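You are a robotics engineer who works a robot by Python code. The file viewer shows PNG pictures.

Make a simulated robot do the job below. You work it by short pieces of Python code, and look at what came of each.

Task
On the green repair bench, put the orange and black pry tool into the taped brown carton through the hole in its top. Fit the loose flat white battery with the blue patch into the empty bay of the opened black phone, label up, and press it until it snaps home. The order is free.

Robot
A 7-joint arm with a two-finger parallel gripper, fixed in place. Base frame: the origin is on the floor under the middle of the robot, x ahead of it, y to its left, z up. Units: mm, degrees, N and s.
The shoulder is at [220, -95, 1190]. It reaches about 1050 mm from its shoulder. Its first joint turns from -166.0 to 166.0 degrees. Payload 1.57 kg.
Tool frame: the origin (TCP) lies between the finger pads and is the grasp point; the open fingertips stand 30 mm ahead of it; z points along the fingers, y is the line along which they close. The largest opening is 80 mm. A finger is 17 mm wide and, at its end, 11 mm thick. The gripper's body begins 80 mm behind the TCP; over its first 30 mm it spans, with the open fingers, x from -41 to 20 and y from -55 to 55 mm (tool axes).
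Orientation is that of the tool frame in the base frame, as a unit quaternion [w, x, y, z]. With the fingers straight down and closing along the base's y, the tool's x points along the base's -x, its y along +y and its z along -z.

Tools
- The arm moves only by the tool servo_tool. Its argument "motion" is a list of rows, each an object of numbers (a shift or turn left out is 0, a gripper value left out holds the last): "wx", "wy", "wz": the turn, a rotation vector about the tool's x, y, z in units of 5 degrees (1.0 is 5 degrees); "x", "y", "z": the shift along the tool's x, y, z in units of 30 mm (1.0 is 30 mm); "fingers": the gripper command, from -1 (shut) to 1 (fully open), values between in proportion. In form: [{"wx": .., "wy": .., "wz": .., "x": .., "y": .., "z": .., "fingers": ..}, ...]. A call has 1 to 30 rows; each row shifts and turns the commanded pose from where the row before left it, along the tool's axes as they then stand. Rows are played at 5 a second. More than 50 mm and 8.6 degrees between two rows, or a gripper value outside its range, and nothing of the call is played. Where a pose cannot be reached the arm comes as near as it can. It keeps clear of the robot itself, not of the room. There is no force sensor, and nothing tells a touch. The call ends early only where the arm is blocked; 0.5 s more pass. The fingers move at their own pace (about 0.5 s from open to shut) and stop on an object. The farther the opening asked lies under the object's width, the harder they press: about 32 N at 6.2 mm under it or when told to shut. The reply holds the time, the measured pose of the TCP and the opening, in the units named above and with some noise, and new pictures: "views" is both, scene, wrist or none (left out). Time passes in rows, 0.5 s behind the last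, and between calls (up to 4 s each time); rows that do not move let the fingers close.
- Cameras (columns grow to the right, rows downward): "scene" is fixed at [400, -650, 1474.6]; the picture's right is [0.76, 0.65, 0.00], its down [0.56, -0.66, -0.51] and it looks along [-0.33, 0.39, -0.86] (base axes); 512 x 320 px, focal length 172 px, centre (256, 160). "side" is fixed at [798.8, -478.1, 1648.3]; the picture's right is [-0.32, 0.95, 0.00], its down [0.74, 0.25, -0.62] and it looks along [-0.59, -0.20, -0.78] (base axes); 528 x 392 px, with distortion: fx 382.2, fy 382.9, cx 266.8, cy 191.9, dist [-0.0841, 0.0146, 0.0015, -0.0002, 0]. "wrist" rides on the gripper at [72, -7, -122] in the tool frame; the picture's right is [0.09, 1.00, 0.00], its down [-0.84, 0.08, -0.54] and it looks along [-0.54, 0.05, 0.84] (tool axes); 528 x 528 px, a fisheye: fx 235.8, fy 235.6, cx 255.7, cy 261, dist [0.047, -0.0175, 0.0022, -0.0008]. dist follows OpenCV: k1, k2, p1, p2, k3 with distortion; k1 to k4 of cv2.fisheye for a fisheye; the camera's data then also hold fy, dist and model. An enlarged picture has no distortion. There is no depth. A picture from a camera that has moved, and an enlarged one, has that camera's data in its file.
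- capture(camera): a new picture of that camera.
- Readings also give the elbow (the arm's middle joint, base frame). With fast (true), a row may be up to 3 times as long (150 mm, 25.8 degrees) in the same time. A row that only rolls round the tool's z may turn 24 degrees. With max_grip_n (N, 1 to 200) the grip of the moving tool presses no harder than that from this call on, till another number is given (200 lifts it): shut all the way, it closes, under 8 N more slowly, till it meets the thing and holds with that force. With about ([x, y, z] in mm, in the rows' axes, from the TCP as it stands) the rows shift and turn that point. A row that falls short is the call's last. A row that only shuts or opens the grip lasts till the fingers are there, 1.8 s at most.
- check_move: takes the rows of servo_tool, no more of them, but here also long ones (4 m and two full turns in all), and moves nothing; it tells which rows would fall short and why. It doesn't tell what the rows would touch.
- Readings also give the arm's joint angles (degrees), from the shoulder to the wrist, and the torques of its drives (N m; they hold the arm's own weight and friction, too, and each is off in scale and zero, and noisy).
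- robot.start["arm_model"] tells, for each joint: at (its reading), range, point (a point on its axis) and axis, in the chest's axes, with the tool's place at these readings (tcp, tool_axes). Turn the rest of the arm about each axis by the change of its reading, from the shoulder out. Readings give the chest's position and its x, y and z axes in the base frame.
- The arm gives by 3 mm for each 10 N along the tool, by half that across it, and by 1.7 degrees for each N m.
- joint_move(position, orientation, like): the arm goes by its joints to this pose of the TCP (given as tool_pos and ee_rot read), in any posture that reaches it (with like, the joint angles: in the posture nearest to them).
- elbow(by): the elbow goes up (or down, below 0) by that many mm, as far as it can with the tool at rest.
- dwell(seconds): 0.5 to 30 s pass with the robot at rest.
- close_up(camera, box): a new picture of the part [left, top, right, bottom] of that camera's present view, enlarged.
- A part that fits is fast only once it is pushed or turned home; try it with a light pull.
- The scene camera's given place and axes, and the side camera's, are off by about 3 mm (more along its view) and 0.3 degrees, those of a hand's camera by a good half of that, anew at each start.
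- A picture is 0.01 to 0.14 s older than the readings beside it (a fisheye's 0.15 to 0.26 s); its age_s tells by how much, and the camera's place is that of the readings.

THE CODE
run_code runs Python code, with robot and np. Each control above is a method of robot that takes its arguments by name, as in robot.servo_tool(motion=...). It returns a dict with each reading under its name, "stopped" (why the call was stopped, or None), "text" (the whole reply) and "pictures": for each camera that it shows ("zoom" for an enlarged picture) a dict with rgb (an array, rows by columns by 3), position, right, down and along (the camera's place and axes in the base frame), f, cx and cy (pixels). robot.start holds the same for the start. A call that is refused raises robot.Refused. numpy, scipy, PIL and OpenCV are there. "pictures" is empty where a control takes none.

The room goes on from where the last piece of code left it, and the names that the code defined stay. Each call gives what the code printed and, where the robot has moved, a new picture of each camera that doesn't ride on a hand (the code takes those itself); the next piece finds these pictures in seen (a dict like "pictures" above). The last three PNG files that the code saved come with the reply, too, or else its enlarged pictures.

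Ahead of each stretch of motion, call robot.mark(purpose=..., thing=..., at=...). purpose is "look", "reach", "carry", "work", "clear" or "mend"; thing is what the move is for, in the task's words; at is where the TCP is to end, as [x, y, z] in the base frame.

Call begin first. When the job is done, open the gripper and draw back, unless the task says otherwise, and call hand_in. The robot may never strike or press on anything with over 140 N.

Request:
begin()

```text
The code runs in /workdir/runs/start0.
clock: 0.0
tool_pos: [17.2, -452.6, 1186.2]
ee_rot: [-0.001, 0.0, 1.0, 0.001]
finger_gap: 80.0
joint angles: [120.9, 5.5, 1.1, 122.9, -16.4, 60.3, -135.9]
joint torques: [-1.34, -14.04, -0.95, -8.12, 0.06, 0.06, 0.1]
elbow: [179.1, -169.1, 1617.4]
chest position: [220.0, -2.1, 1188.9]
chest axes: [[1.0, 0.0, -0.0005], [0.0, 1.0, 0.0011], [0.0005, -0.0011, 1.0]]
at 0 s; pictures: scene, side
```

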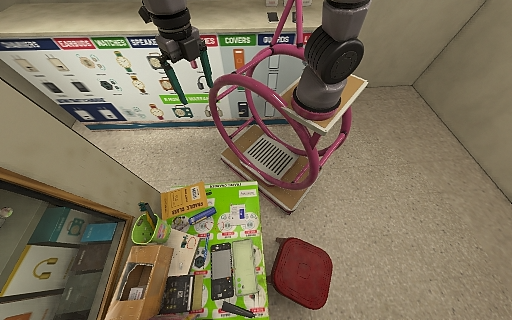

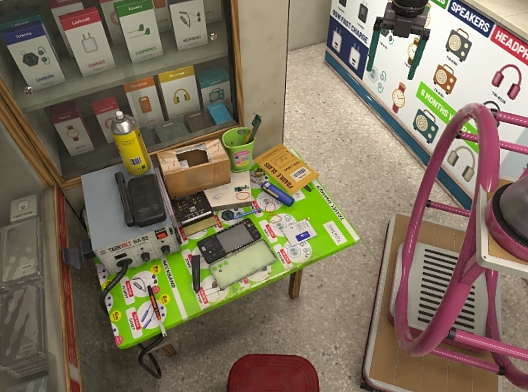

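```python
import numpy as np, cv2
from PIL import Image
print(robot.start.keys())
print(robot.start['arm_model'])
for k,v in robot.start['pictures'].items():
    print(k,{a:b for a,b in v.items() if a!='rgb'})
def save(p,name):
    Image.fromarray(p['rgb']).save(name)
r=robot.close_up(camera='side',box=[80,100,370,350]); 
print(r['text'])
z=r['pictures']['zoom']; print({a:b for a,b in z.items() if a!='rgb'}, z['rgb'].shape); save(z,'a.png')
r=robot.close_up(camera='scene',box=[100,170,290,320]); z=r['pictures']['zoom']; save(z,'b.png')
```

```text
dict_keys(['stopped', 'text', 'clock', 'tool_pos', 'ee_rot', 'finger_gap', 'joint angles', 'joint torques', 'elbow', 'chest position', 'chest axes', 'pictures', 'arm_model'])
{'at': [120.92, 5.5, 1.08, 122.89, -16.43, 60.3, -135.9], 'range': [[-164.0, 164.0], [-84.0, 118.0], [-147.0, 147.0], [2.0, 147.0], [-164.0, 164.0], [-164.0, 164.0], [-172.0, 172.0]], 'point': [[-0.5, -93.8, -149.3], [-0.6, -93.6, 0.7], [-7.1, -104.2, 130.5], [-42.3, -163.9, 429.5], [-102.8, -269.7, 384.8], [-204.7, -448.2, 222.2], [-204.8, -448.3, 152.2]], 'axis': [[0.0005, -0.0011, -1.0], [0.8579, -0.5138, 0.001], [-0.0497, -0.0811, 0.9955], [0.8674, -0.4976, 0.0028], [-0.3887, -0.6811, -0.6204], [0.6021, -0.6224, -0.5001], [-0.0012, -0.0012, -1.0]], 'slides': [False, False, False, False, False, False, False], 'tcp': [-205.0, -448.5, -2.8], 'tool_axes': [[-1.0, -0.0001, 0.0012], [-0.0001, 1.0, -0.0012], [-0.0012, -0.0012, -1.0]]}
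scene {'position': array([ 400. , -650. , 1474.6]), 'right': array([0.7628, 0.6466, 0.    ]), 'down': array([ 0.557 , -0.6571, -0.5079]), 'along': array([-0.3284,  0.3875, -0.8614]), 'f': 171.6, 'cx': 256.0, 'cy': 160.0, 'age_s': 0.072}
wrist {'position': array([ -54.9, -456.6, 1305.7]), 'right': array([-0.0925,  0.9957,  0.002 ]), 'down': array([0.8381, 0.0768, 0.54  ]), 'along': array([ 0.5376,  0.0515, -0.8417]), 'f': 235.8, 'cx': 255.7, 'cy': 261.0, 'fy': 235.6, 'dist': array([ 0.047 , -0.0175,  0.0022, -0.0008]), 'model': 'fisheye', 'age_s': 0.233}
side {'position': array([ 798.8, -478.1, 1648.3]), 'right': array([-0.3215,  0.9469,  0.    ]), 'down': array([ 0.7413,  0.2517, -0.6222]), 'along': array([-0.5892, -0.2001, -0.7829]), 'f': 382.2, 'cx': 266.8, 'cy': 191.9, 'fy': 382.9, 'dist': array([-0.0841,  0.0146,  0.0015, -0.0002,  0.    ]), 'model': 'radial', 'age_s': 0.104}
1.53 times; it has an f, cx and cy of its own
{'position': array([ 798.8, -478.1, 1648.3]), 'right': array([-0.3215,  0.9469,  0.    ]), 'down': array([ 0.7413,  0.2517, -0.6222]), 'along': array([-0.5892, -0.2001, -0.7829]), 'f': 583.9, 'cx': 330.9, 'cy': 144.0, 'age_s': 0.104} (393, 528, 3)
at 0 s; pictures: a.png, b.png
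```

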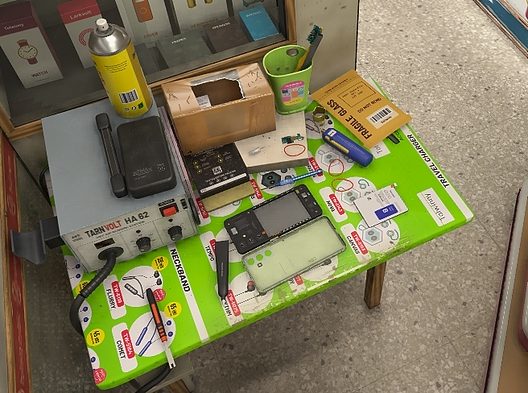

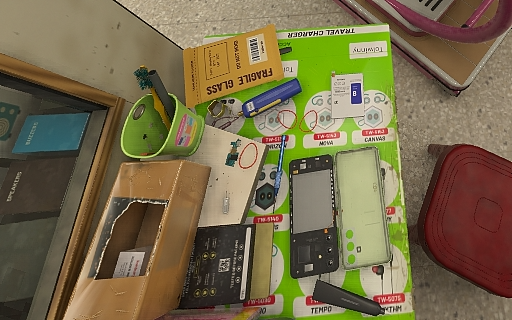

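```python
Z={}
def cu(cam,box,name):
    r=robot.close_up(camera=cam,box=box); z=r['pictures']['zoom']; Z[name]=z; save(z,name+'.png'); print(name,r['text'],z['f'],z['cx'],z['cy'],z['rgb'].shape); return z
cu('side',[275,200,335,250],'s_bat')
cu('side',[190,205,280,295],'s_ph')
cu('side',[120,270,200,350],'s_pry')
```

```text
s_bat 7.84 times; it has an f, cx and cy of its own 2995.6 -36.9 -63.8 (393, 528, 3)
s_ph 4.33 times; it has an f, cx and cy of its own 1656.5 403.0 -56.8 (393, 528, 3)
s_pry 4.71 times; it has an f, cx and cy of its own 1800.5 776.6 -369.1 (393, 528, 3)
at 0 s; pictures: s_bat.png, s_ph.png, s_pry.png
```

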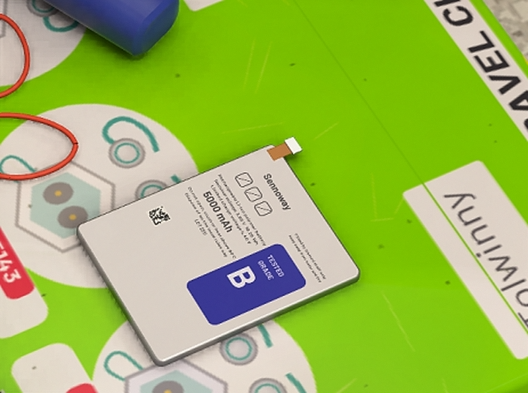

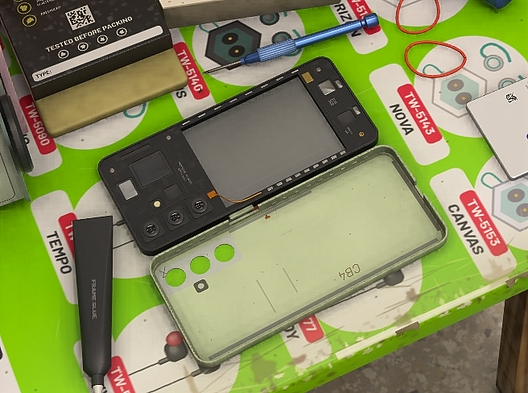

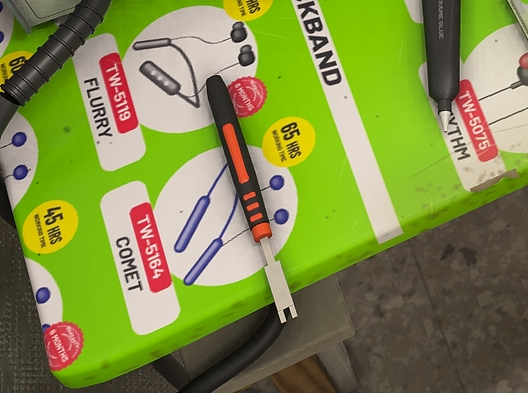

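```python
cu('scene',[215,192,265,232],'c_bat')
cu('scene',[190,235,270,310],'c_ph')
cu('scene',[100,235,190,320],'c_box')
```

```text
c_bat 8.00 times; it has an f, cx and cy of its own 1372.6 384.0 -256.0 (320, 512, 3)
c_ph 4.27 times; it has an f, cx and cy of its own 732.1 366.9 -320.0 (320, 512, 3)
c_box 3.76 times; it has an f, cx and cy of its own 645.9 673.9 -282.4 (320, 512, 3)
at 0 s; pictures: c_bat.png, c_ph.png, c_box.png
```

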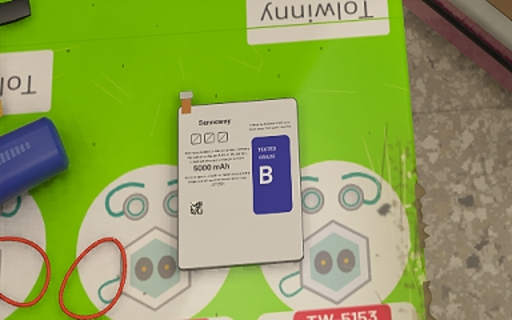

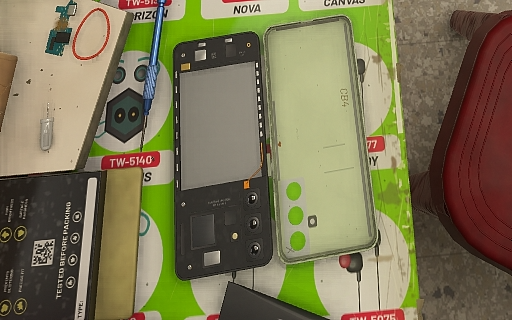

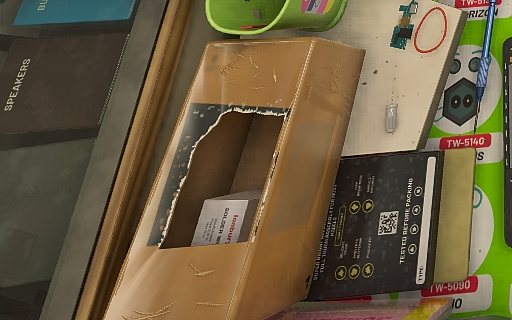

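```python
cu('side',[150,125,240,205],'s_box')
r=robot.capture(camera='wrist'); save(r['pictures']['wrist'],'w0.png')
cu('side',[350,0,450,100],'s_hand')
```

```text
s_box 4.87 times; it has an f, cx and cy of its own 1861.0 616.5 328.9 (393, 528, 3)
s_hand 3.65 times; it has an f, cx and cy of its own 1395.7 -238.7 731.3 (393, 528, 3)
at 0 s; pictures: s_box.png, w0.png, s_hand.png
```

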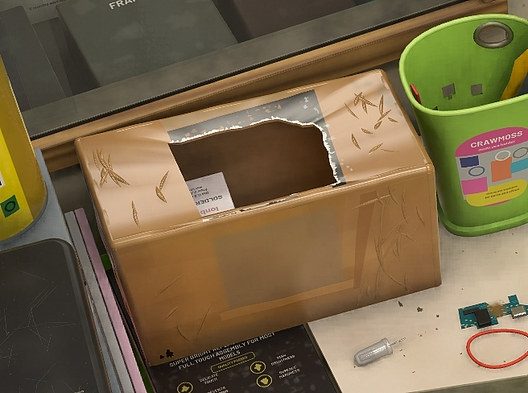

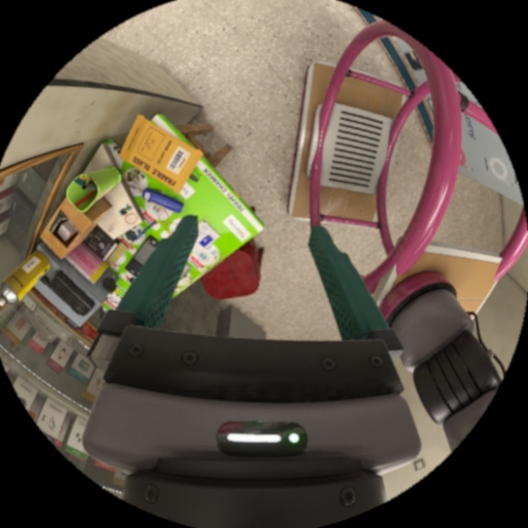

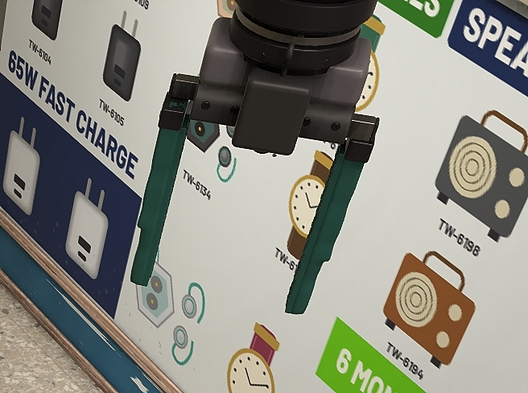

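```python
def ray(p,u,v):
    if p.get('model')=='fisheye':
        K=np.array([[p['f'],0,p['cx']],[0,p['fy'],p['cy']],[0,0,1]])
        x,y=cv2.fisheye.undistortPoints(np.array([[[u,v]]],float),K,np.array(p['dist'],float))[0,0]
    elif p.get('model')=='radial':
        K=np.array([[p['f'],0,p['cx']],[0,p['fy'],p['cy']],[0,0,1]])
        x,y=cv2.undistortPoints(np.array([[[u,v]]],float),K,np.array(p['dist'],float))[0,0]
    else:
        x,y=(u-p['cx'])/p['f'],(v-p['cy'])/p['f']
    d=x*np.array(p['right'])+y*np.array(p['down'])+np.array(p['along'])
    return np.array(p['position'],float),d/np.linalg.norm(d)
def tri(*obs):
    A=np.zeros((3,3));b=np.zeros(3);R=[]
    for p,u,v in obs:
        o,d=ray(p,u,v);M=np.eye(3)-np.outer(d,d);A+=M;b+=M@o;R.append((o,M))
    X=np.linalg.solve(A,b)
    return X,[round(float(np.linalg.norm(M@(X-o))),1) for o,M in R]
def onz(p,u,v,z):
    o,d=ray(p,u,v);return o+d*(z-o[2])/d[2]
def proj(p,X):
    X=np.atleast_2d(X)-p['position']
    c=np.stack([X@p['right'],X@p['down'],X@p['along']],1)
    if p.get('model')=='fisheye':
        K=np.array([[p['f'],0,p['cx']],[0,p['fy'],p['cy']],[0,0,1]])
        return cv2.fisheye.projectPoints(c[None],np.zeros(3),np.zeros(3),K,np.array(p['dist'],float))[0][0]
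    if p.get('model')=='radial':
        K=np.array([[p['f'],0,p['cx']],[0,p['fy'],p['cy']],[0,0,1]])
        return cv2.projectPoints(c,np.zeros(3),np.zeros(3),K,np.array(p['dist'],float))[0][:,0]
    return np.stack([c[:,0]/c[:,2]*p['f']+p['cx'],c[:,1]/c[:,2]*p['f']+p['cy']],1)
np.set_printoptions(precision=1,suppress=True)
for n,a,b in [('bat TL',(297,137),(180,105)),('bat TR',(361,272),(297,97)),('bat BR',(160,365),(303,259)),('bat BL',(75,227),(178,269)),('B',(241,277),(265,175)),('qr',(159,215),(196,207)),('conn',(293,145),(186,95))]:
    print(n,*tri((Z['s_bat'],*a),(Z['c_bat'],*b)))
for n,a,b in [('bay1',(181,131),(181,190)),('bay2',(298,78),(181,70)),('bay3',(345,148),(255,62)),('orange',(212,194),(246,184)),('dot',(157,203),(234,236)),('gold',(307,77),(185,66)),('sq',(128,189),(211,258)),('casesq',(201,286),(312,221)),('hole',(175,277),(297,241))]:
    print(n,*tri((Z['s_ph'],*a),(Z['c_ph'],*b)))
for n,a,b in [('box FR top',(433,167),(314,38)),('box BR top',(383,70),(208,42)),('tape BR',(314,90),(189,103)),('tape BL',(167,131),(147,245)),('hole FR',(343,184),(289,110)),('hole FL',(200,220),(250,241)),('led',(372,353),(391,118))]:
    print(n,*tri((Z['s_box'],*a),(Z['c_box'],*b)))
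```

```text
bat TL [ 189.9 -563.4  772.7] [3.3, 3.3]
bat TR [ 235.2 -525.   773.2] [0.5, 0.5]
bat BR [ 289.5 -580.9  767.6] [0.0, 0.0]
bat BL [ 246.4 -624.2  768.5] [0.4, 0.4]
B [ 248.6 -563.9  770. ] [0.3, 0.3]
qr [ 233.  -597.6  769.7] [0.4, 0.4]
conn [ 190.1 -560.8  771. ] [0.5, 0.5]
bay1 [ 321.9 -786.3  767.5] [0.1, 0.1]
bay2 [ 259.2 -730.8  764.7] [1.4, 1.4]
bay3 [ 303.9 -683.8  773.3] [0.0, 0.0]
orange [ 358.7 -749.6  770.7] [0.2, 0.2]
dot [ 375.1 -778.8  770.7] [0.4, 0.4]
gold [ 260.2 -725.1  769.9] [0.5, 0.5]
sq [ 371.3 -799.8  769.5] [0.4, 0.4]
casesq [ 414.8 -733.7  765.3] [0.4, 0.4]
hole [ 414.4 -750.4  765.3] [0.4, 0.4]
box FR top [ 147.4 -808.3  885.1] [0.1, 0.1]
box BR top [  83.3 -866.4  884.2] [0.1, 0.1]
tape BR [ 111.4 -898.4  883.8] [0.2, 0.2]
tape BL [ 171.7 -961.8  886.9] [0.2, 0.2]
hole FR [ 176.5 -850.   886.2] [0.4, 0.4]
hole FL [ 224.9 -914.5  884.1] [0.4, 0.4]
led [ 215.3 -826.7  789.5] [0.2, 0.2]
at 0 s; pictures: none, as the robot has not moved
```

```python
P0=robot.start['pictures']
def ortho(p,c,half,z,s=6,ang=0):
    # top-down: image right = e1, image up = e2
    a=np.radians(ang); e1=np.array([np.cos(a),np.sin(a)]); e2=np.array([-np.sin(a),np.cos(a)])
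    hw,hh=(half,half) if np.isscalar(half) else half
    us=(np.arange(int(2*hw*s))-hw*s)/s; vs=-(np.arange(int(2*hh*s))-hh*s)/s
    U,V=np.meshgrid(us,vs)
    XY=np.array(c[:2])+U[...,None]*e1+V[...,None]*e2
    X=np.concatenate([XY,np.full(U.shape+(1,),z)],2).reshape(-1,3)
    uv=proj(p,X).reshape(U.shape+(2,)).astype(np.float32)
    return cv2.remap(p['rgb'],uv[...,0],uv[...,1],cv2.INTER_CUBIC)
def grid(im,half,s,step=10):
    im=im.copy(); hw,hh=(half,half) if np.isscalar(half) else half
    for k in range(-int(hw//step),int(hw//step)+1):
        x=int((k*step+hw)*s); cv2.line(im,(x,0),(x,8),(255,0,0),1); cv2.putText(im,str(k*step),(x-8,20),0,0.35,(255,0,0),1)
    for k in range(-int(hh//step),int(hh//step)+1):
        y=int((hh-k*step)*s); cv2.line(im,(0,y),(8,y),(255,0,0),1); cv2.putText(im,str(k*step),(10,y+4),0,0.35,(255,0,0),1)
    return im
def zoom_at(cam,X,rad,p0=None):
    p=P0[cam] if p0 is None else p0
    X=np.array(X,float)
    pts=np.array([X+[dx,dy,0] for dx in(-rad,0,rad) for dy in (-rad,0,rad) if dx*dy==0])
    uv=proj(p,pts); H,W=p['rgb'].shape[:2]
    l,t=np.floor(uv.min(0)); r_,b=np.ceil(uv.max(0))
    box=[int(max(l,0)),int(max(t,0)),int(min(r_,W)),int(min(b,H))]
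    return robot.close_up(camera=cam,box=box)['pictures']['zoom']
cb=[240,-573,769]; cp=[312,-738,770]
for cam in('side','scene'):
    Z[cam+'_b']=zoom_at(cam,cb,65); Z[cam+'_p']=zoom_at(cam,cp,70)
Image.fromarray(np.hstack([grid(ortho(Z[c+'_b'],cb,55,769.5,7,42),55,7) for c in('side','scene')])).save('ob.png')
Image.fromarray(np.hstack([grid(ortho(Z[c+'_p'],cp,55,771,7,42),55,7) for c in('side','scene')])).save('op.png')
```

```text
at 0 s; pictures: ob.png, op.png
```

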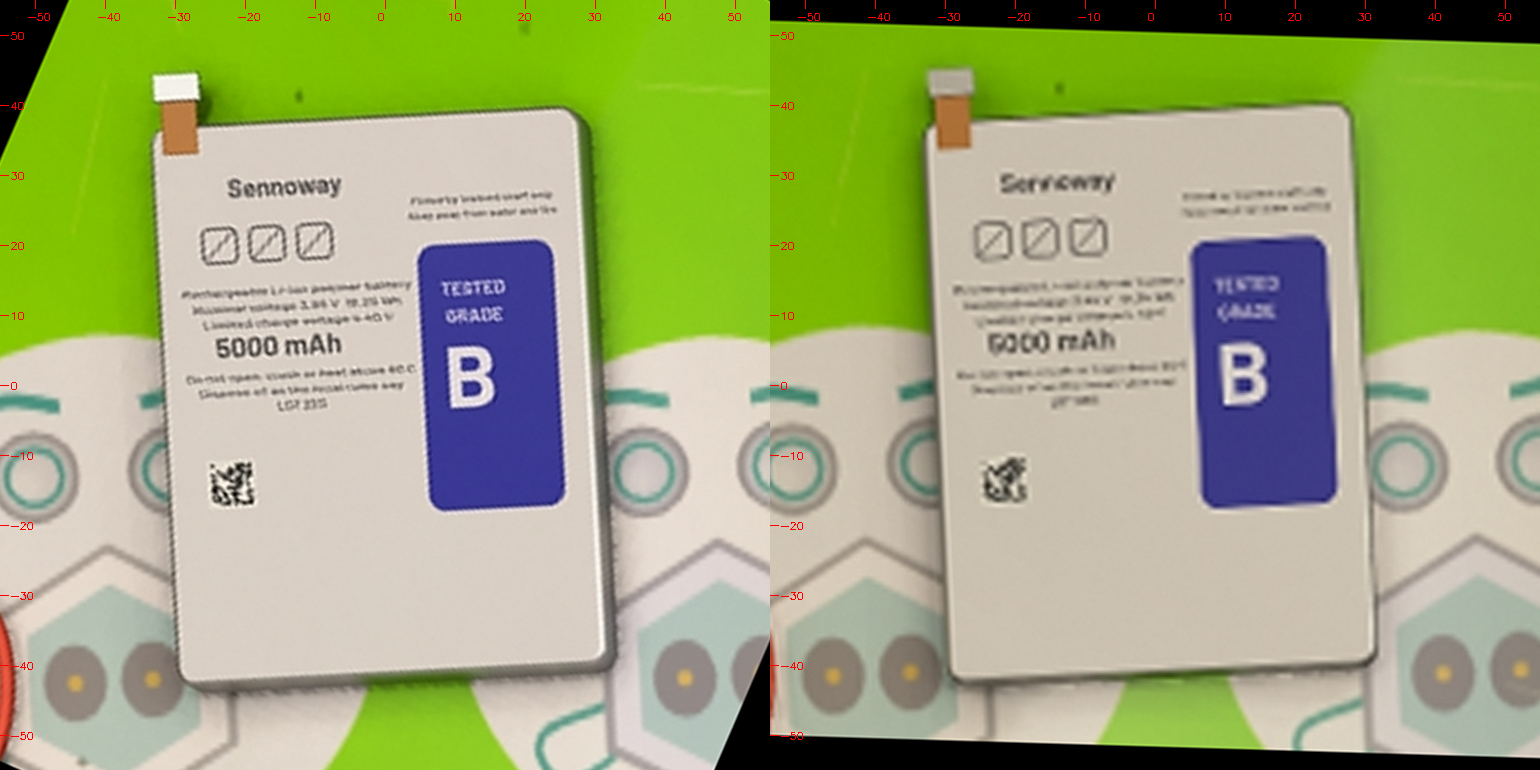

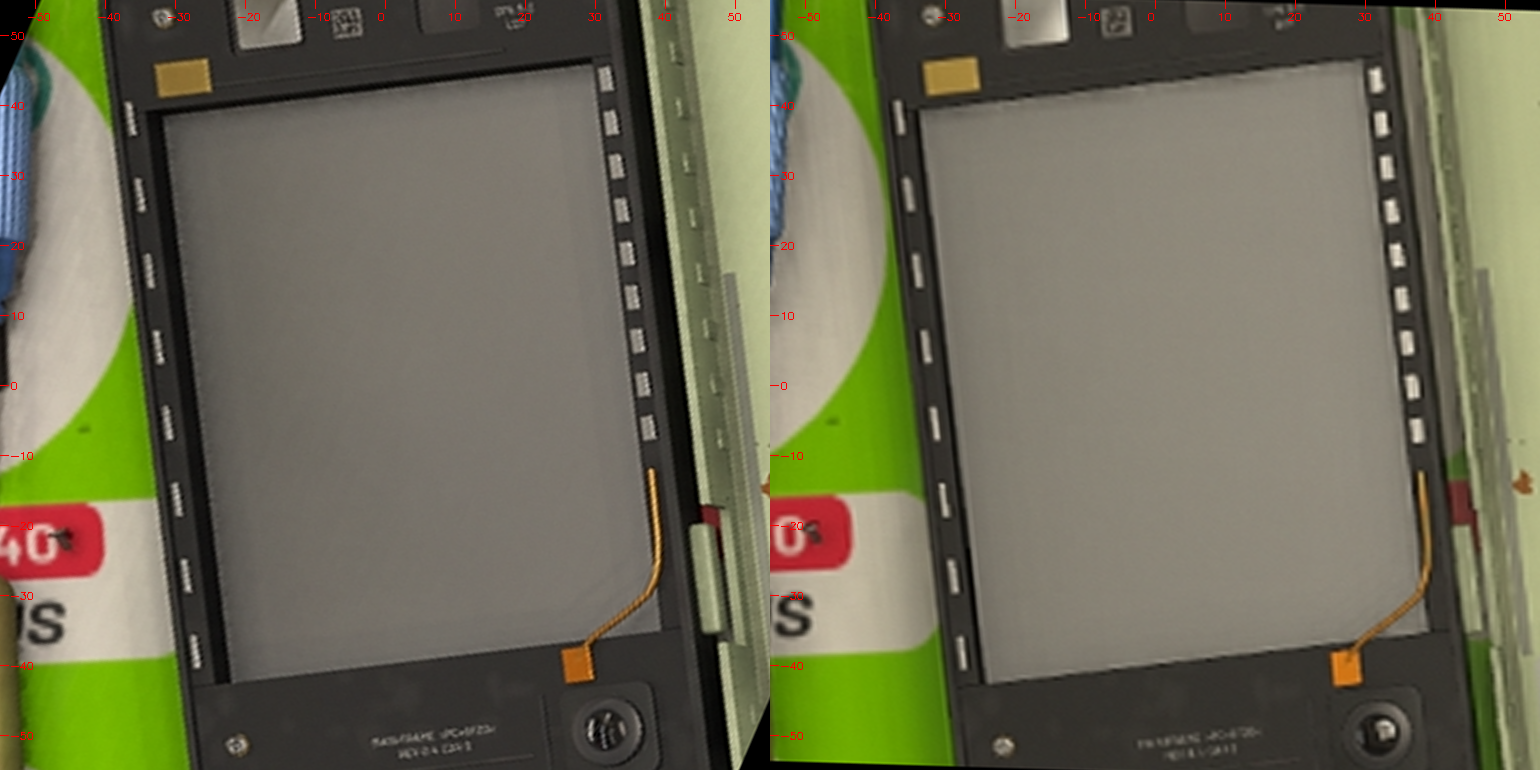

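```python
zb=764.5
for n,uv,z in [('butt',(214,76),zb+6),('collar',(262,235),zb+6),('tip',(288,319),zb+5)]:
    print(n,onz(Z['s_pry'],*uv,z))
cx_=[165,-898,885]
for cam in('side','scene'):
    Z[cam+'_x']=zoom_at(cam,cx_,110)
Image.fromarray(np.hstack([grid(ortho(Z[c+'_x'],cx_,(70,110),885,4,42),(70,110),4) for c in('side','scene')])).save('ox.png')
cr=(onz(Z['s_pry'],214,76,zb+6)+onz(Z['s_pry'],288,319,zb+5))/2
Z['side_r']=zoom_at('side',cr,85)
Image.fromarray(grid(ortho(Z['side_r'],cr,(90,70),zb+6,6,0),(90,70),6)).save('or.png'); print(cr)
cc=[345,-725,770]
for cam in('side','scene'):
    Z[cam+'_c']=zoom_at(cam,cc,100)
Image.fromarray(np.hstack([grid(ortho(Z[c+'_c'],cc,(80,90),771,5,48),(80,90),5) for c in('side','scene')])).save('oc.png')
```

```text
butt [ 512.5 -884.6  770.5]
collar [ 578.7 -820.   770.5]
tip [ 610.5 -788.8  769.5]
[ 561.5 -836.7  770. ]
at 0 s; pictures: ox.png, or.png, oc.png
```

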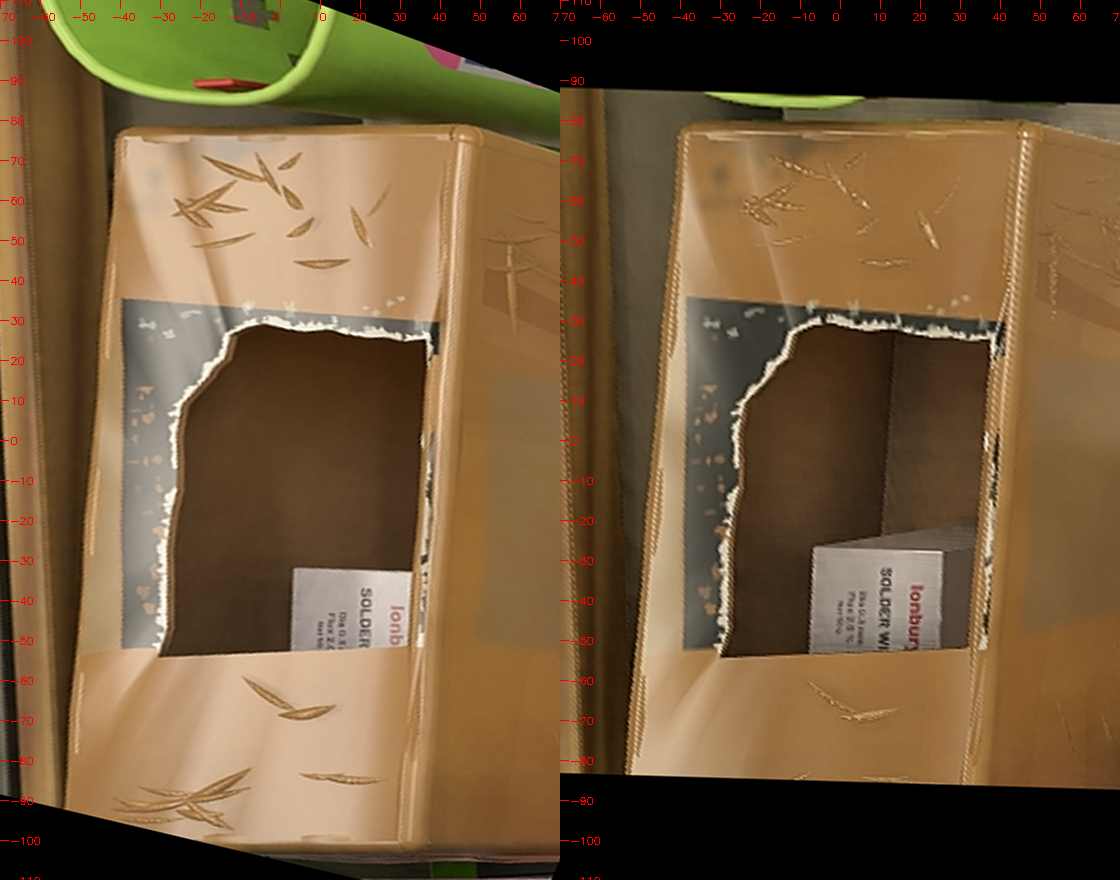

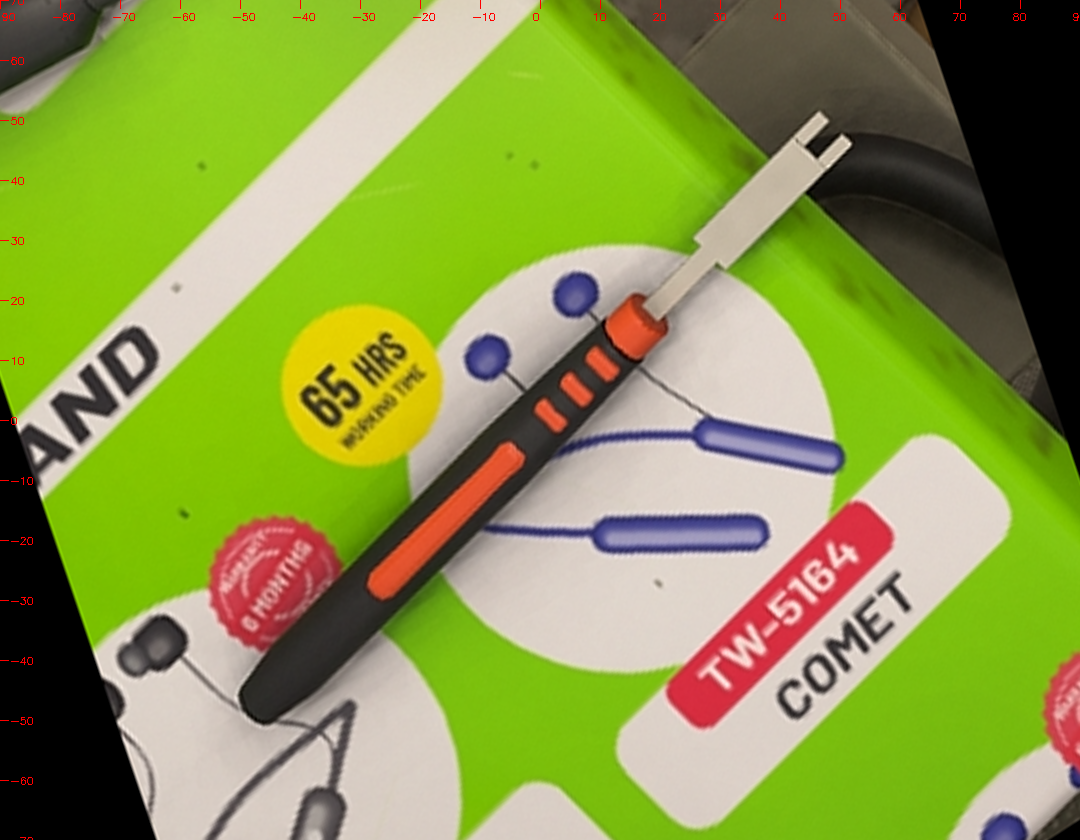

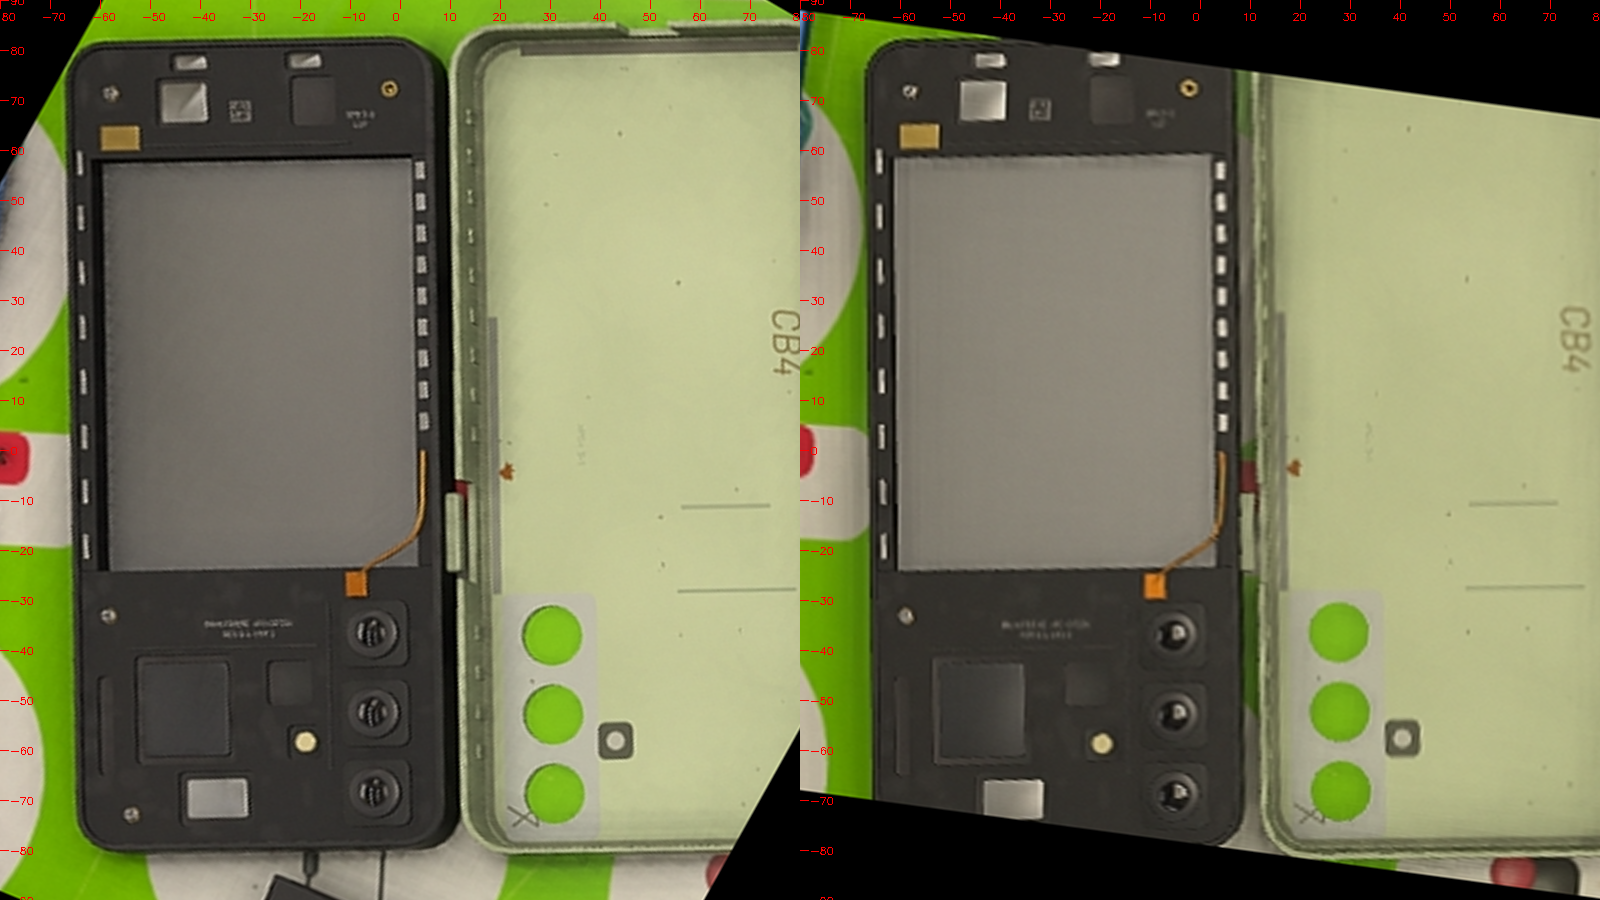

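```python
from scipy.optimize import minimize
def gray(im): return cv2.cvtColor(im,cv2.COLOR_RGB2GRAY).astype(np.float32)
def ncc(a,b):
    a=a-a.mean();b=b-b.mean();return float((a*b).sum()/np.sqrt((a*a).sum()*(b*b).sum()+1e-9))
def patch_tri(pa,pb,c,half,z0,ang=0,s=6,srch=5):
    A=gray(ortho(pa,c,half,z0,s,ang)); hh=(half+srch,half+srch) if np.isscalar(half) else (half[0]+srch,half[1]+srch)
    B=gray(ortho(pb,c,hh,z0,s,ang))
    R=cv2.matchTemplate(B,A,cv2.TM_CCOEFF_NORMED); j,i=np.unravel_index(R.argmax(),R.shape)
    sub=lambda m,c_,p:(m-p)/(2*(m-2*c_+p))
    di=sub(*R[j,i-1:i+2]) if 0<i<R.shape[1]-1 else 0; dj=sub(*R[j-1:j+2,i]) if 0<j<R.shape[0]-1 else 0
    du=(i+di)/s-srch; dv=-((j+dj)/s-srch)
    a=np.radians(ang); e1=np.array([np.cos(a),np.sin(a),0]); e2=np.array([-np.sin(a),np.cos(a),0])
    Xa=np.array([c[0],c[1],z0]); Xb=Xa+du*e1+dv*e2
    X,res=tri((pa,*proj(pa,Xa)[0]),(pb,*proj(pb,Xb)[0]))
    return X,res,round(float(R.max()),2)
def loc(c,ang,u,v,z=0):
    a=np.radians(ang); return np.array([c[0]+u*np.cos(a)-v*np.sin(a),c[1]+u*np.sin(a)+v*np.cos(a),z])
np.set_printoptions(precision=2,suppress=True)
for n,u,v,h,z in [('B',12,2,8,769.5),('qr',-22,-14,5,769.5),('icons',-17,22,9,769.5),('benchL',-40,-42,7,765),('benchR',43,-42,7,765),('benchR2',42,-8,8,765),('benchL2',-47,-10,6,765)]:
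    print(n,*patch_tri(Z['side_b'],Z['scene_b'],loc(cb,42,u,v),h,z,42))
for n,u,v,h,z in [('gold',-29,44,(5,3),771),('qr',-5.5,52,2,771),('txt',7,-50,(9,3),771),('orange',27.5,-40,3,771),('screw',-21,-51,2,771),('rimR',34.5,18,(1.5,10),771),('rimL',-32,5,(1.5,10),771),('bench',-45,-25,(5,10),765)]:
    print(n,*patch_tri(Z['side_p'],Z['scene_p'],loc(cp,42,u,v),h,z,42))
print('solder box',tri((Z['side_x'],*proj(Z['side_x'],loc(cx_,42,3.3,-32,885))[0]),(Z['scene_x'],*proj(Z['scene_x'],loc(cx_,42,-6.7,-26.7,885))[0])))
cu('side',[60,0,320,200],'s_env'); cu('scene',[0,140,220,320],'c_env')
```

```text
B [ 247.89 -563.23  770.29] [0.3, 0.3] 0.97
qr [ 233.13 -597.85  769.98] [0.3, 0.3] 0.88
icons [ 213.02 -567.65  770.46] [0.4, 0.4] 0.83
benchL [ 238.48 -630.72  765.43] [0.3, 0.3] 1.0
benchR [ 300.42 -575.19  765.91] [0.2, 0.2] 0.37
benchR2 [ 277.1  -550.62  766.15] [0.2, 0.2] 0.99
benchL2 [ 211.96 -611.51  765.65] [0.4, 0.4] 0.99
gold [ 260.64 -724.8   770.49] [0.1, 0.1] 0.97
qr [ 272.9  -703.1   770.72] [0.1, 0.1] 0.69
txt [ 350.31 -770.97  770.27] [0.2, 0.2] 0.86
orange [ 359.32 -749.55  771.16] [0.2, 0.2] 0.94
screw [ 330.11 -790.41  770.22] [0.1, 0.1] 0.9
rimR [ 325.69 -701.64  771.16] [0.1, 0.1] 0.91
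rimL [ 284.52 -755.93  770.43] [0.0, 0.0] 0.95
bench [ 294.53 -787.23  763.7 ] [0.0, 0.0] 0.99
solder box (array([ 168.16, -934.42,  859.1 ]), [0.1, 0.1])
s_env 1.88 times; it has an f, cx and cy of its own 717.1 416.2 377.5 (393, 528, 3)
c_env 1.78 times; it has an f, cx and cy of its own 305.0 455.1 35.6 (320, 512, 3)
at 0 s; pictures: s_env.png, c_env.png
```

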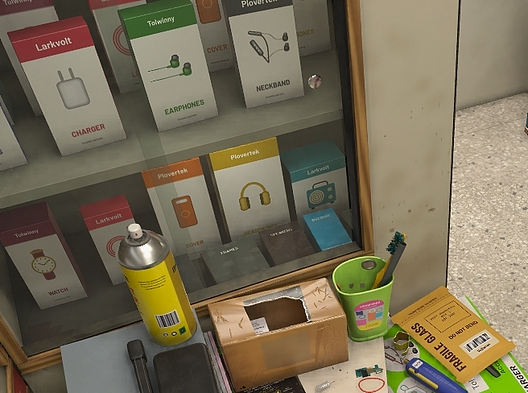

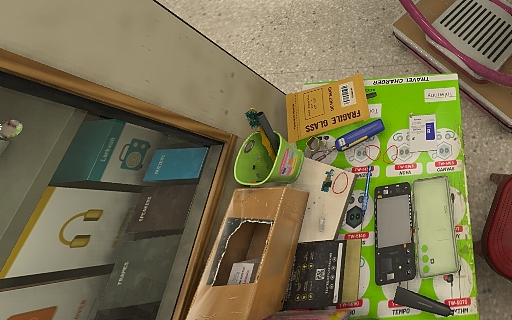

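```python
def toloc(X,c=cx_,ang=42):
    a=np.radians(ang); d=np.array(X)-np.array([c[0],c[1],0]); return np.array([d[0]*np.cos(a)+d[1]*np.sin(a),-d[0]*np.sin(a)+d[1]*np.cos(a),d[2]])
for n,a,b in [('knob',(315,81),(11,129)),('frame corner',(373,252),(237,136)),('cup item',(399,238),(253,116)),('cup eye',(369,265),(249,146)),('box BR',(327,277),(235,189))]:
    X,res=tri((Z['s_env'],*a),(Z['c_env'],*b)); print(n,X,res,toloc(X))
# spray can: base on station (z?), top
for z in(860,880,900): print('can base',z,toloc(onz(Z['s_env'],172,335,z)))
for z in(1040,1060,1080,1100,1120): print('can top',z,toloc(onz(Z['s_env'],135,230,z)))
print('boxes',[toloc(tri((Z['side_x'],*proj(Z['side_x'],loc(cx_,42,3.3,-32,885))[0]),(Z['scene_x'],*proj(Z['scene_x'],loc(cx_,42,-6.7,-26.7,885))[0]))[0])])
print(toloc(onz(Z['scene_x'],*proj(Z['scene_x'],loc(cx_,42,25.5,-27.5,885))[0],859)))
for z in (780,790,800): print('floor edge',z,toloc(onz(Z['scene_x'],*proj(Z['scene_x'],loc(cx_,42,13,20,885))[0],z)),toloc(onz(Z['scene_x'],*proj(Z['scene_x'],loc(cx_,42,10.5,-22,885))[0],z)))
cu('side',[60,130,200,290],'s_st')
cu('scene',[112,255,160,305],'c_in')
cu('side',[172,143,212,173],'s_in')
```

```text
knob [   1.48 -887.94 1155.26] [0.7, 0.7] [-114.79  116.89 1155.26]
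frame corner [   2.86 -819.13  882.06] [1.5, 1.5] [-67.72 167.11 882.06]
cup item [  45.59 -760.33  961.28] [0.1, 0.1] [  3.38 182.21 961.28]
cup eye [  40.97 -811.52  889.74] [0.8, 0.8] [-34.31 147.26 889.74]
box BR [  85.72 -864.34  888.6 ] [0.6, 0.6] [-36.39  78.07 888.6 ]
can base 860 [ -39.25 -163.86  860.  ]
can base 880 [ -19.17 -162.54  880.  ]
can base 900 [   0.9  -161.23  900.  ]
can top 1040 [ -60.25 -159.6  1040.  ]
can top 1060 [ -33.55 -158.04 1060.  ]
can top 1080 [  -6.84 -156.47 1080.  ]
can top 1100 [  19.86 -154.91 1100.  ]
can top 1120 [  46.56 -153.35 1120.  ]
boxes [array([-22.02, -29.18, 859.1 ])]
[ 11.63 -29.9  859.  ]
floor edge 780 [-45.31  18.75 780.  ] [-48.26 -30.73 780.  ]
floor edge 790 [-39.75  18.87 790.  ] [-42.66 -29.9  790.  ]
floor edge 800 [-34.2   18.99 800.  ] [-37.06 -29.07 800.  ]
s_st 2.39 times; it has an f, cx and cy of its own 913.6 598.5 152.3 (393, 528, 3)
c_in 6.40 times; it has an f, cx and cy of its own 1098.1 1024.0 -608.0 (320, 512, 3)
s_in 13.00 times; it has an f, cx and cy of its own 4969.6 1241.3 639.1 (393, 528, 3)
at 0 s; pictures: s_st.png, c_in.png, s_in.png
```

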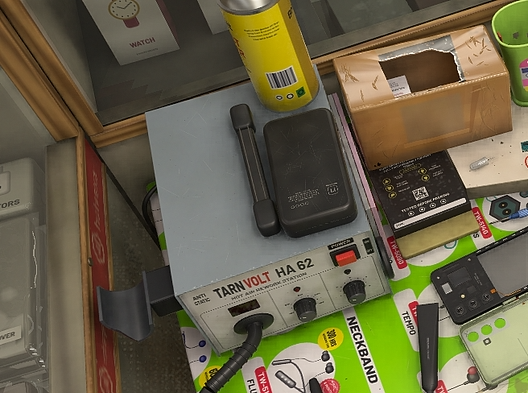

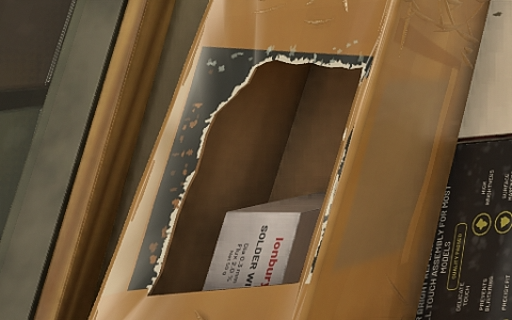

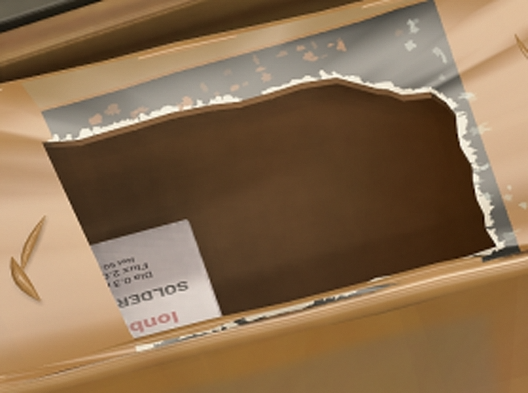

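```python
from scipy.spatial.transform import Rotation as Rot, Slerp
from scipy.ndimage import gaussian_filter1d
def edge_pts(p,c,ang,z,side,pos,rng,srch=2.5,sign=0,s=10,n=6,chan=None):
    # side 'u': edge at u=pos running along v in rng ; 'v' likewise
    out=[]
    a=np.radians(ang); e1=np.array([np.cos(a),np.sin(a),0]); e2=np.array([-np.sin(a),np.cos(a),0]); C=np.array([c[0],c[1],z])
    en,et=(e1,e2) if side=='u' else (e2,e1)
    ed=np.linspace(rng[0],rng[1],n+1); ns=np.arange(pos-srch,pos+srch,1/s)
    G=gray(p['rgb']) if chan is None else chan(p['rgb'].astype(np.float32)).astype(np.float32)
    for t0,t1 in zip(ed[:-1],ed[1:]):
        ts=np.linspace(t0,t1,20); X=C+ns[None,:,None]*en+ts[:,None,None]*et
        uv=proj(p,X.reshape(-1,3)).reshape(len(ts),len(ns),2).astype(np.float32)
        pr=cv2.remap(G,uv[...,0],uv[...,1],cv2.INTER_CUBIC).mean(0)
        g=gaussian_filter1d(pr,1.5,order=1); g=np.abs(g) if sign==0 else g*sign
        out.append(((t0+t1)/2,ns[g.argmax()]))
    out=np.array(out); k,b=np.polyfit(out[:,0],out[:,1],1)
    return round(b,2),round(np.degrees(k)*(-1 if side=='u' else 1)+ang,2),round(float(np.std(out[:,1]-k*out[:,0]-b)),2)
cb=loc([240,-573],42,-0.6,-1.3,770.2); cp=loc([312,-738],42,2.7,2,770.5)
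print(cb,cp)
for cam in('side','scene'):
    p=Z[cam+'_b']; print(cam,'bat',[edge_pts(p,cb,44.7,770.2,*a,sign=sg) for a,sg in[(('u',-30.5,(-35,30)),1),(('u',30.5,(-35,35)),-1),(('v',-39.7,(-25,25)),1),(('v',39.7,(-20,25)),-1)]])
    p=Z[cam+'_p']; print(cam,'bay',[edge_pts(p,cp,48.7,770.5,*a,sign=sg) for a,sg in[(('u',-32,(-35,35)),1),(('u',-32,(-35,35)),-1),(('u',31,(-20,35)),-1),(('v',-41,(-25,15)),1),(('v',41,(-25,25)),-1),(('v',41,(-25,25)),1)]])
Image.fromarray(np.hstack([grid(ortho(Z[c+'_p'],cp,(42,48),770.5,10,48.7),(42,48),10,5) for c in('side','scene')])).save('op.png')

def Rdown(head,lean=0):
    # tool x heading (deg); lean>0: fingers tip toward tool +x side (body leans to -x)
    a=np.radians(head); x=np.array([np.cos(a),np.sin(a),0]); z=np.array([0,0,-1.]); y=np.cross(z,x)
    return Rot.from_matrix(np.stack([x,y,z],1))*Rot.from_rotvec([0,np.radians(lean),0])
def q2R(q): return Rot.from_quat([q[1],q[2],q[3],q[0]])
def gapcmd(g): return g/40-1
CMD={'p':np.array(robot.start['tool_pos'],float),'R':q2R(robot.start['ee_rot'])}
def rows_from(poses,p=None,R=None):
    p=CMD['p'] if p is None else p; R=CMD['R'] if R is None else R; rows=[]
    for q,S,g in poses:
        d=R.inv().apply(q-p)/30; w=np.degrees((R.inv()*S).as_rotvec())/5
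        row=dict(x=float(d[0]),y=float(d[1]),z=float(d[2]),wx=float(w[0]),wy=float(w[1]),wz=float(w[2]))
        if g is not None: row['fingers']=float(np.clip(g,-1,1))
        rows.append(row); p,R=q,S
    return rows
def path(pts,R1=None,g=None,v=35,w=6.5,n=None,rspan=(0,1),p0=None,R0=None):
    # Bezier through control points pts (last is the end), eased
    p0=CMD['p'] if p0 is None else p0; R0=CMD['R'] if R0 is None else R0; R1=R0 if R1 is None else R1
    P=np.array([p0]+[np.array(x,float) for x in pts]); T=np.linspace(0,1,400)
    from math import comb
    m=len(P)-1; B=sum(comb(m,i)*((1-T)**(m-i)*T**i)[:,None]*P[i] for i in range(m+1))
    L=np.r_[0,np.cumsum(np.linalg.norm(np.diff(B,axis=0),axis=1))]
    rv=(R0.inv()*R1).as_rotvec(); A=np.degrees(np.linalg.norm(rv))
    if n is None: n=max(1,int(np.ceil(max(L[-1]/v,A/w/(rspan[1]-rspan[0]))*1.25)))
    vel=np.minimum(1,np.minimum(np.arange(n)+.5,n-np.arange(n)-.5)/max(n*0.2,1e-6)); S=np.cumsum(vel)/vel.sum()
    out=[]
    for s_ in S:
        q=np.array([np.interp(s_*L[-1],L,B[:,k]) for k in range(3)]) if L[-1]>1e-6 else P[-1]
        f=np.clip((s_-rspan[0])/(rspan[1]-rspan[0]),0,1)
        out.append((q,R0*Rot.from_rotvec(rv*f),g))
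    return out
LOG=[]
def show(r):
    Rm=q2R(r['ee_rot']); print('t',r['clock'],'pos',r['tool_pos'],'cmd',CMD['p'],'rot err(base)',np.degrees((Rm*CMD['R'].inv()).as_rotvec()),'gap',r['finger_gap'],'stopped',r['stopped']); print('  J',r['joint angles'],'T',r['joint torques'],'elbow',r['elbow'])
def play(poses,**kw):
    rows=rows_from(poses); r=robot.servo_tool(motion=rows,**kw)
    CMD['p'],CMD['R']=poses[-1][0].copy(),poses[-1][1]; LOG.append(r); show(r); return r
def chk(poses,**k): print(robot.check_move(motion=rows_from(poses,**k))['text'])
pre=path([[cb[0],cb[1],960],[cb[0],cb[1],850]],Rdown(134.7))
print(len(pre)); chk(pre)
```

```text
[ 240.42 -574.37  770.2 ] [ 312.67 -734.71  770.5 ]
side bat [(np.float64(-30.25), np.float64(44.97), 0.03), (np.float64(30.4), np.float64(45.06), 0.02), (np.float64(-39.78), np.float64(44.96), 0.03), (np.float64(39.08), np.float64(45.05), 0.02)]
side bay [(np.float64(-30.17), np.float64(48.9), 0.03), (np.float64(-34.27), np.float64(48.81), 0.03), (np.float64(31.75), np.float64(48.93), 0.03), (np.float64(-41.13), np.float64(48.92), 0.02), (np.float64(40.52), np.float64(48.96), 0.03), (np.float64(41.55), np.float64(48.88), 0.02)]
scene bat [(np.float64(-30.2), np.float64(44.7), 0.0), (np.float64(30.18), np.float64(44.71), 0.04), (np.float64(-39.53), np.float64(44.7), 0.05), (np.float64(39.8), np.float64(44.7), 0.0)]
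scene bay [(np.float64(-32.02), np.float64(48.57), 0.05), (np.float64(-33.62), np.float64(48.46), 0.68), (np.float64(31.66), np.float64(48.66), 0.05), (np.float64(-41.23), np.float64(48.58), 0.03), (np.float64(41.27), np.float64(48.7), 0.05), (np.float64(42.28), np.float64(47.62), 0.31)]
16
every row is in reach
at 0 s; pictures: scene, side, op.png
```

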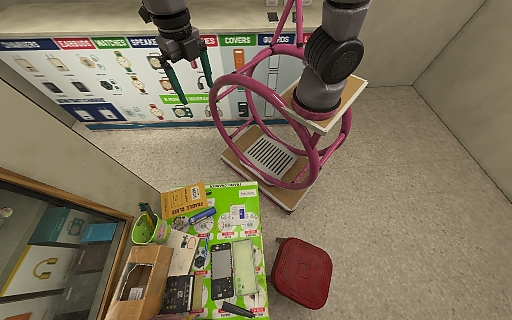

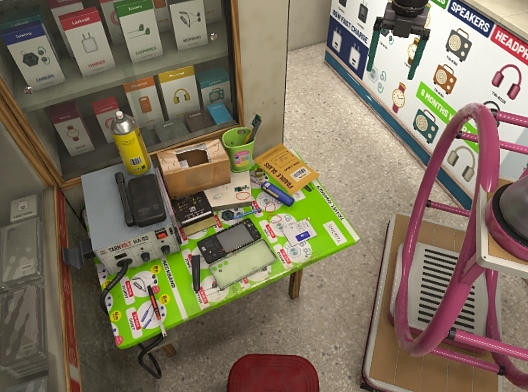

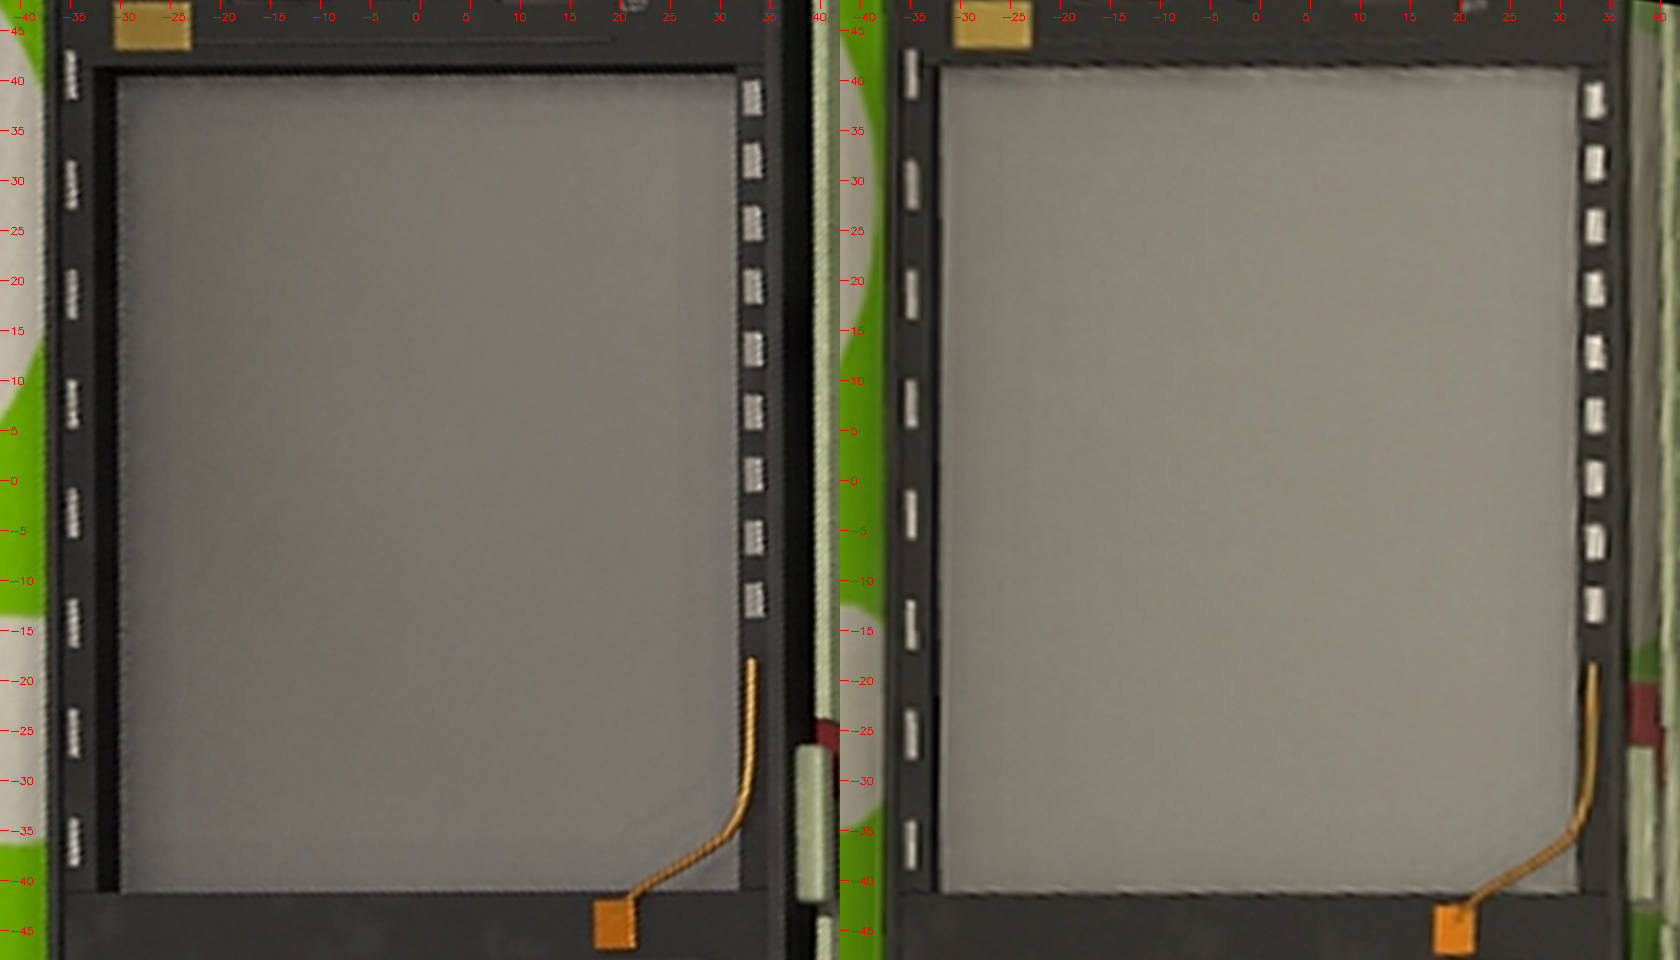

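```python
robot.mark(purpose='reach',thing='white battery with the blue patch',at=[240.4,-574.4,797])
pre=path([[cb[0],cb[1],980],[cb[0],cb[1],835]],Rdown(134.85),g=gapcmd(75),rspan=(0,0.85))
r=play(pre)
def caps():
    return robot.capture(camera='wrist')['pictures']['wrist']
W1=caps(); save(W1,'w1.png'); print({a:b for a,b in W1.items() if a!='rgb'})
Z['w1_b']=zoom_at('wrist',cb,62,W1); save(Z['w1_b'],'w1b.png')
Z['side_g']=zoom_at('side',[cb[0],cb[1],795],75); save(Z['side_g'],'sg.png')
```

```text
t 4.3 pos [237.7, -573.2, 835.8] cmd [ 240.42 -574.37  835.  ] rot err(base) [-0.06  0.15  0.12] gap 75.0 stopped None
  J [86.2, 50.8, -1.9, 118.2, 3.7, 12.6, -52.2] T [-1.15, -26.64, -1.68, -2.85, -0.02, 0.15, 0.11] elbow [241.4, -457.5, 1430.9]
{'position': array([ 181.5, -524.5,  956.7]), 'right': array([ 0.64,  0.77, -0.  ]), 'down': array([ 0.65, -0.54,  0.54]), 'along': array([ 0.41, -0.35, -0.84]), 'f': 235.8, 'cx': 255.7, 'cy': 261.0, 'fy': 235.6, 'dist': array([ 0.05, -0.02,  0.  , -0.  ]), 'model': 'fisheye', 'age_s': 0.245}
at 4 s; pictures: scene, side, w1.png, w1b.png, sg.png
```

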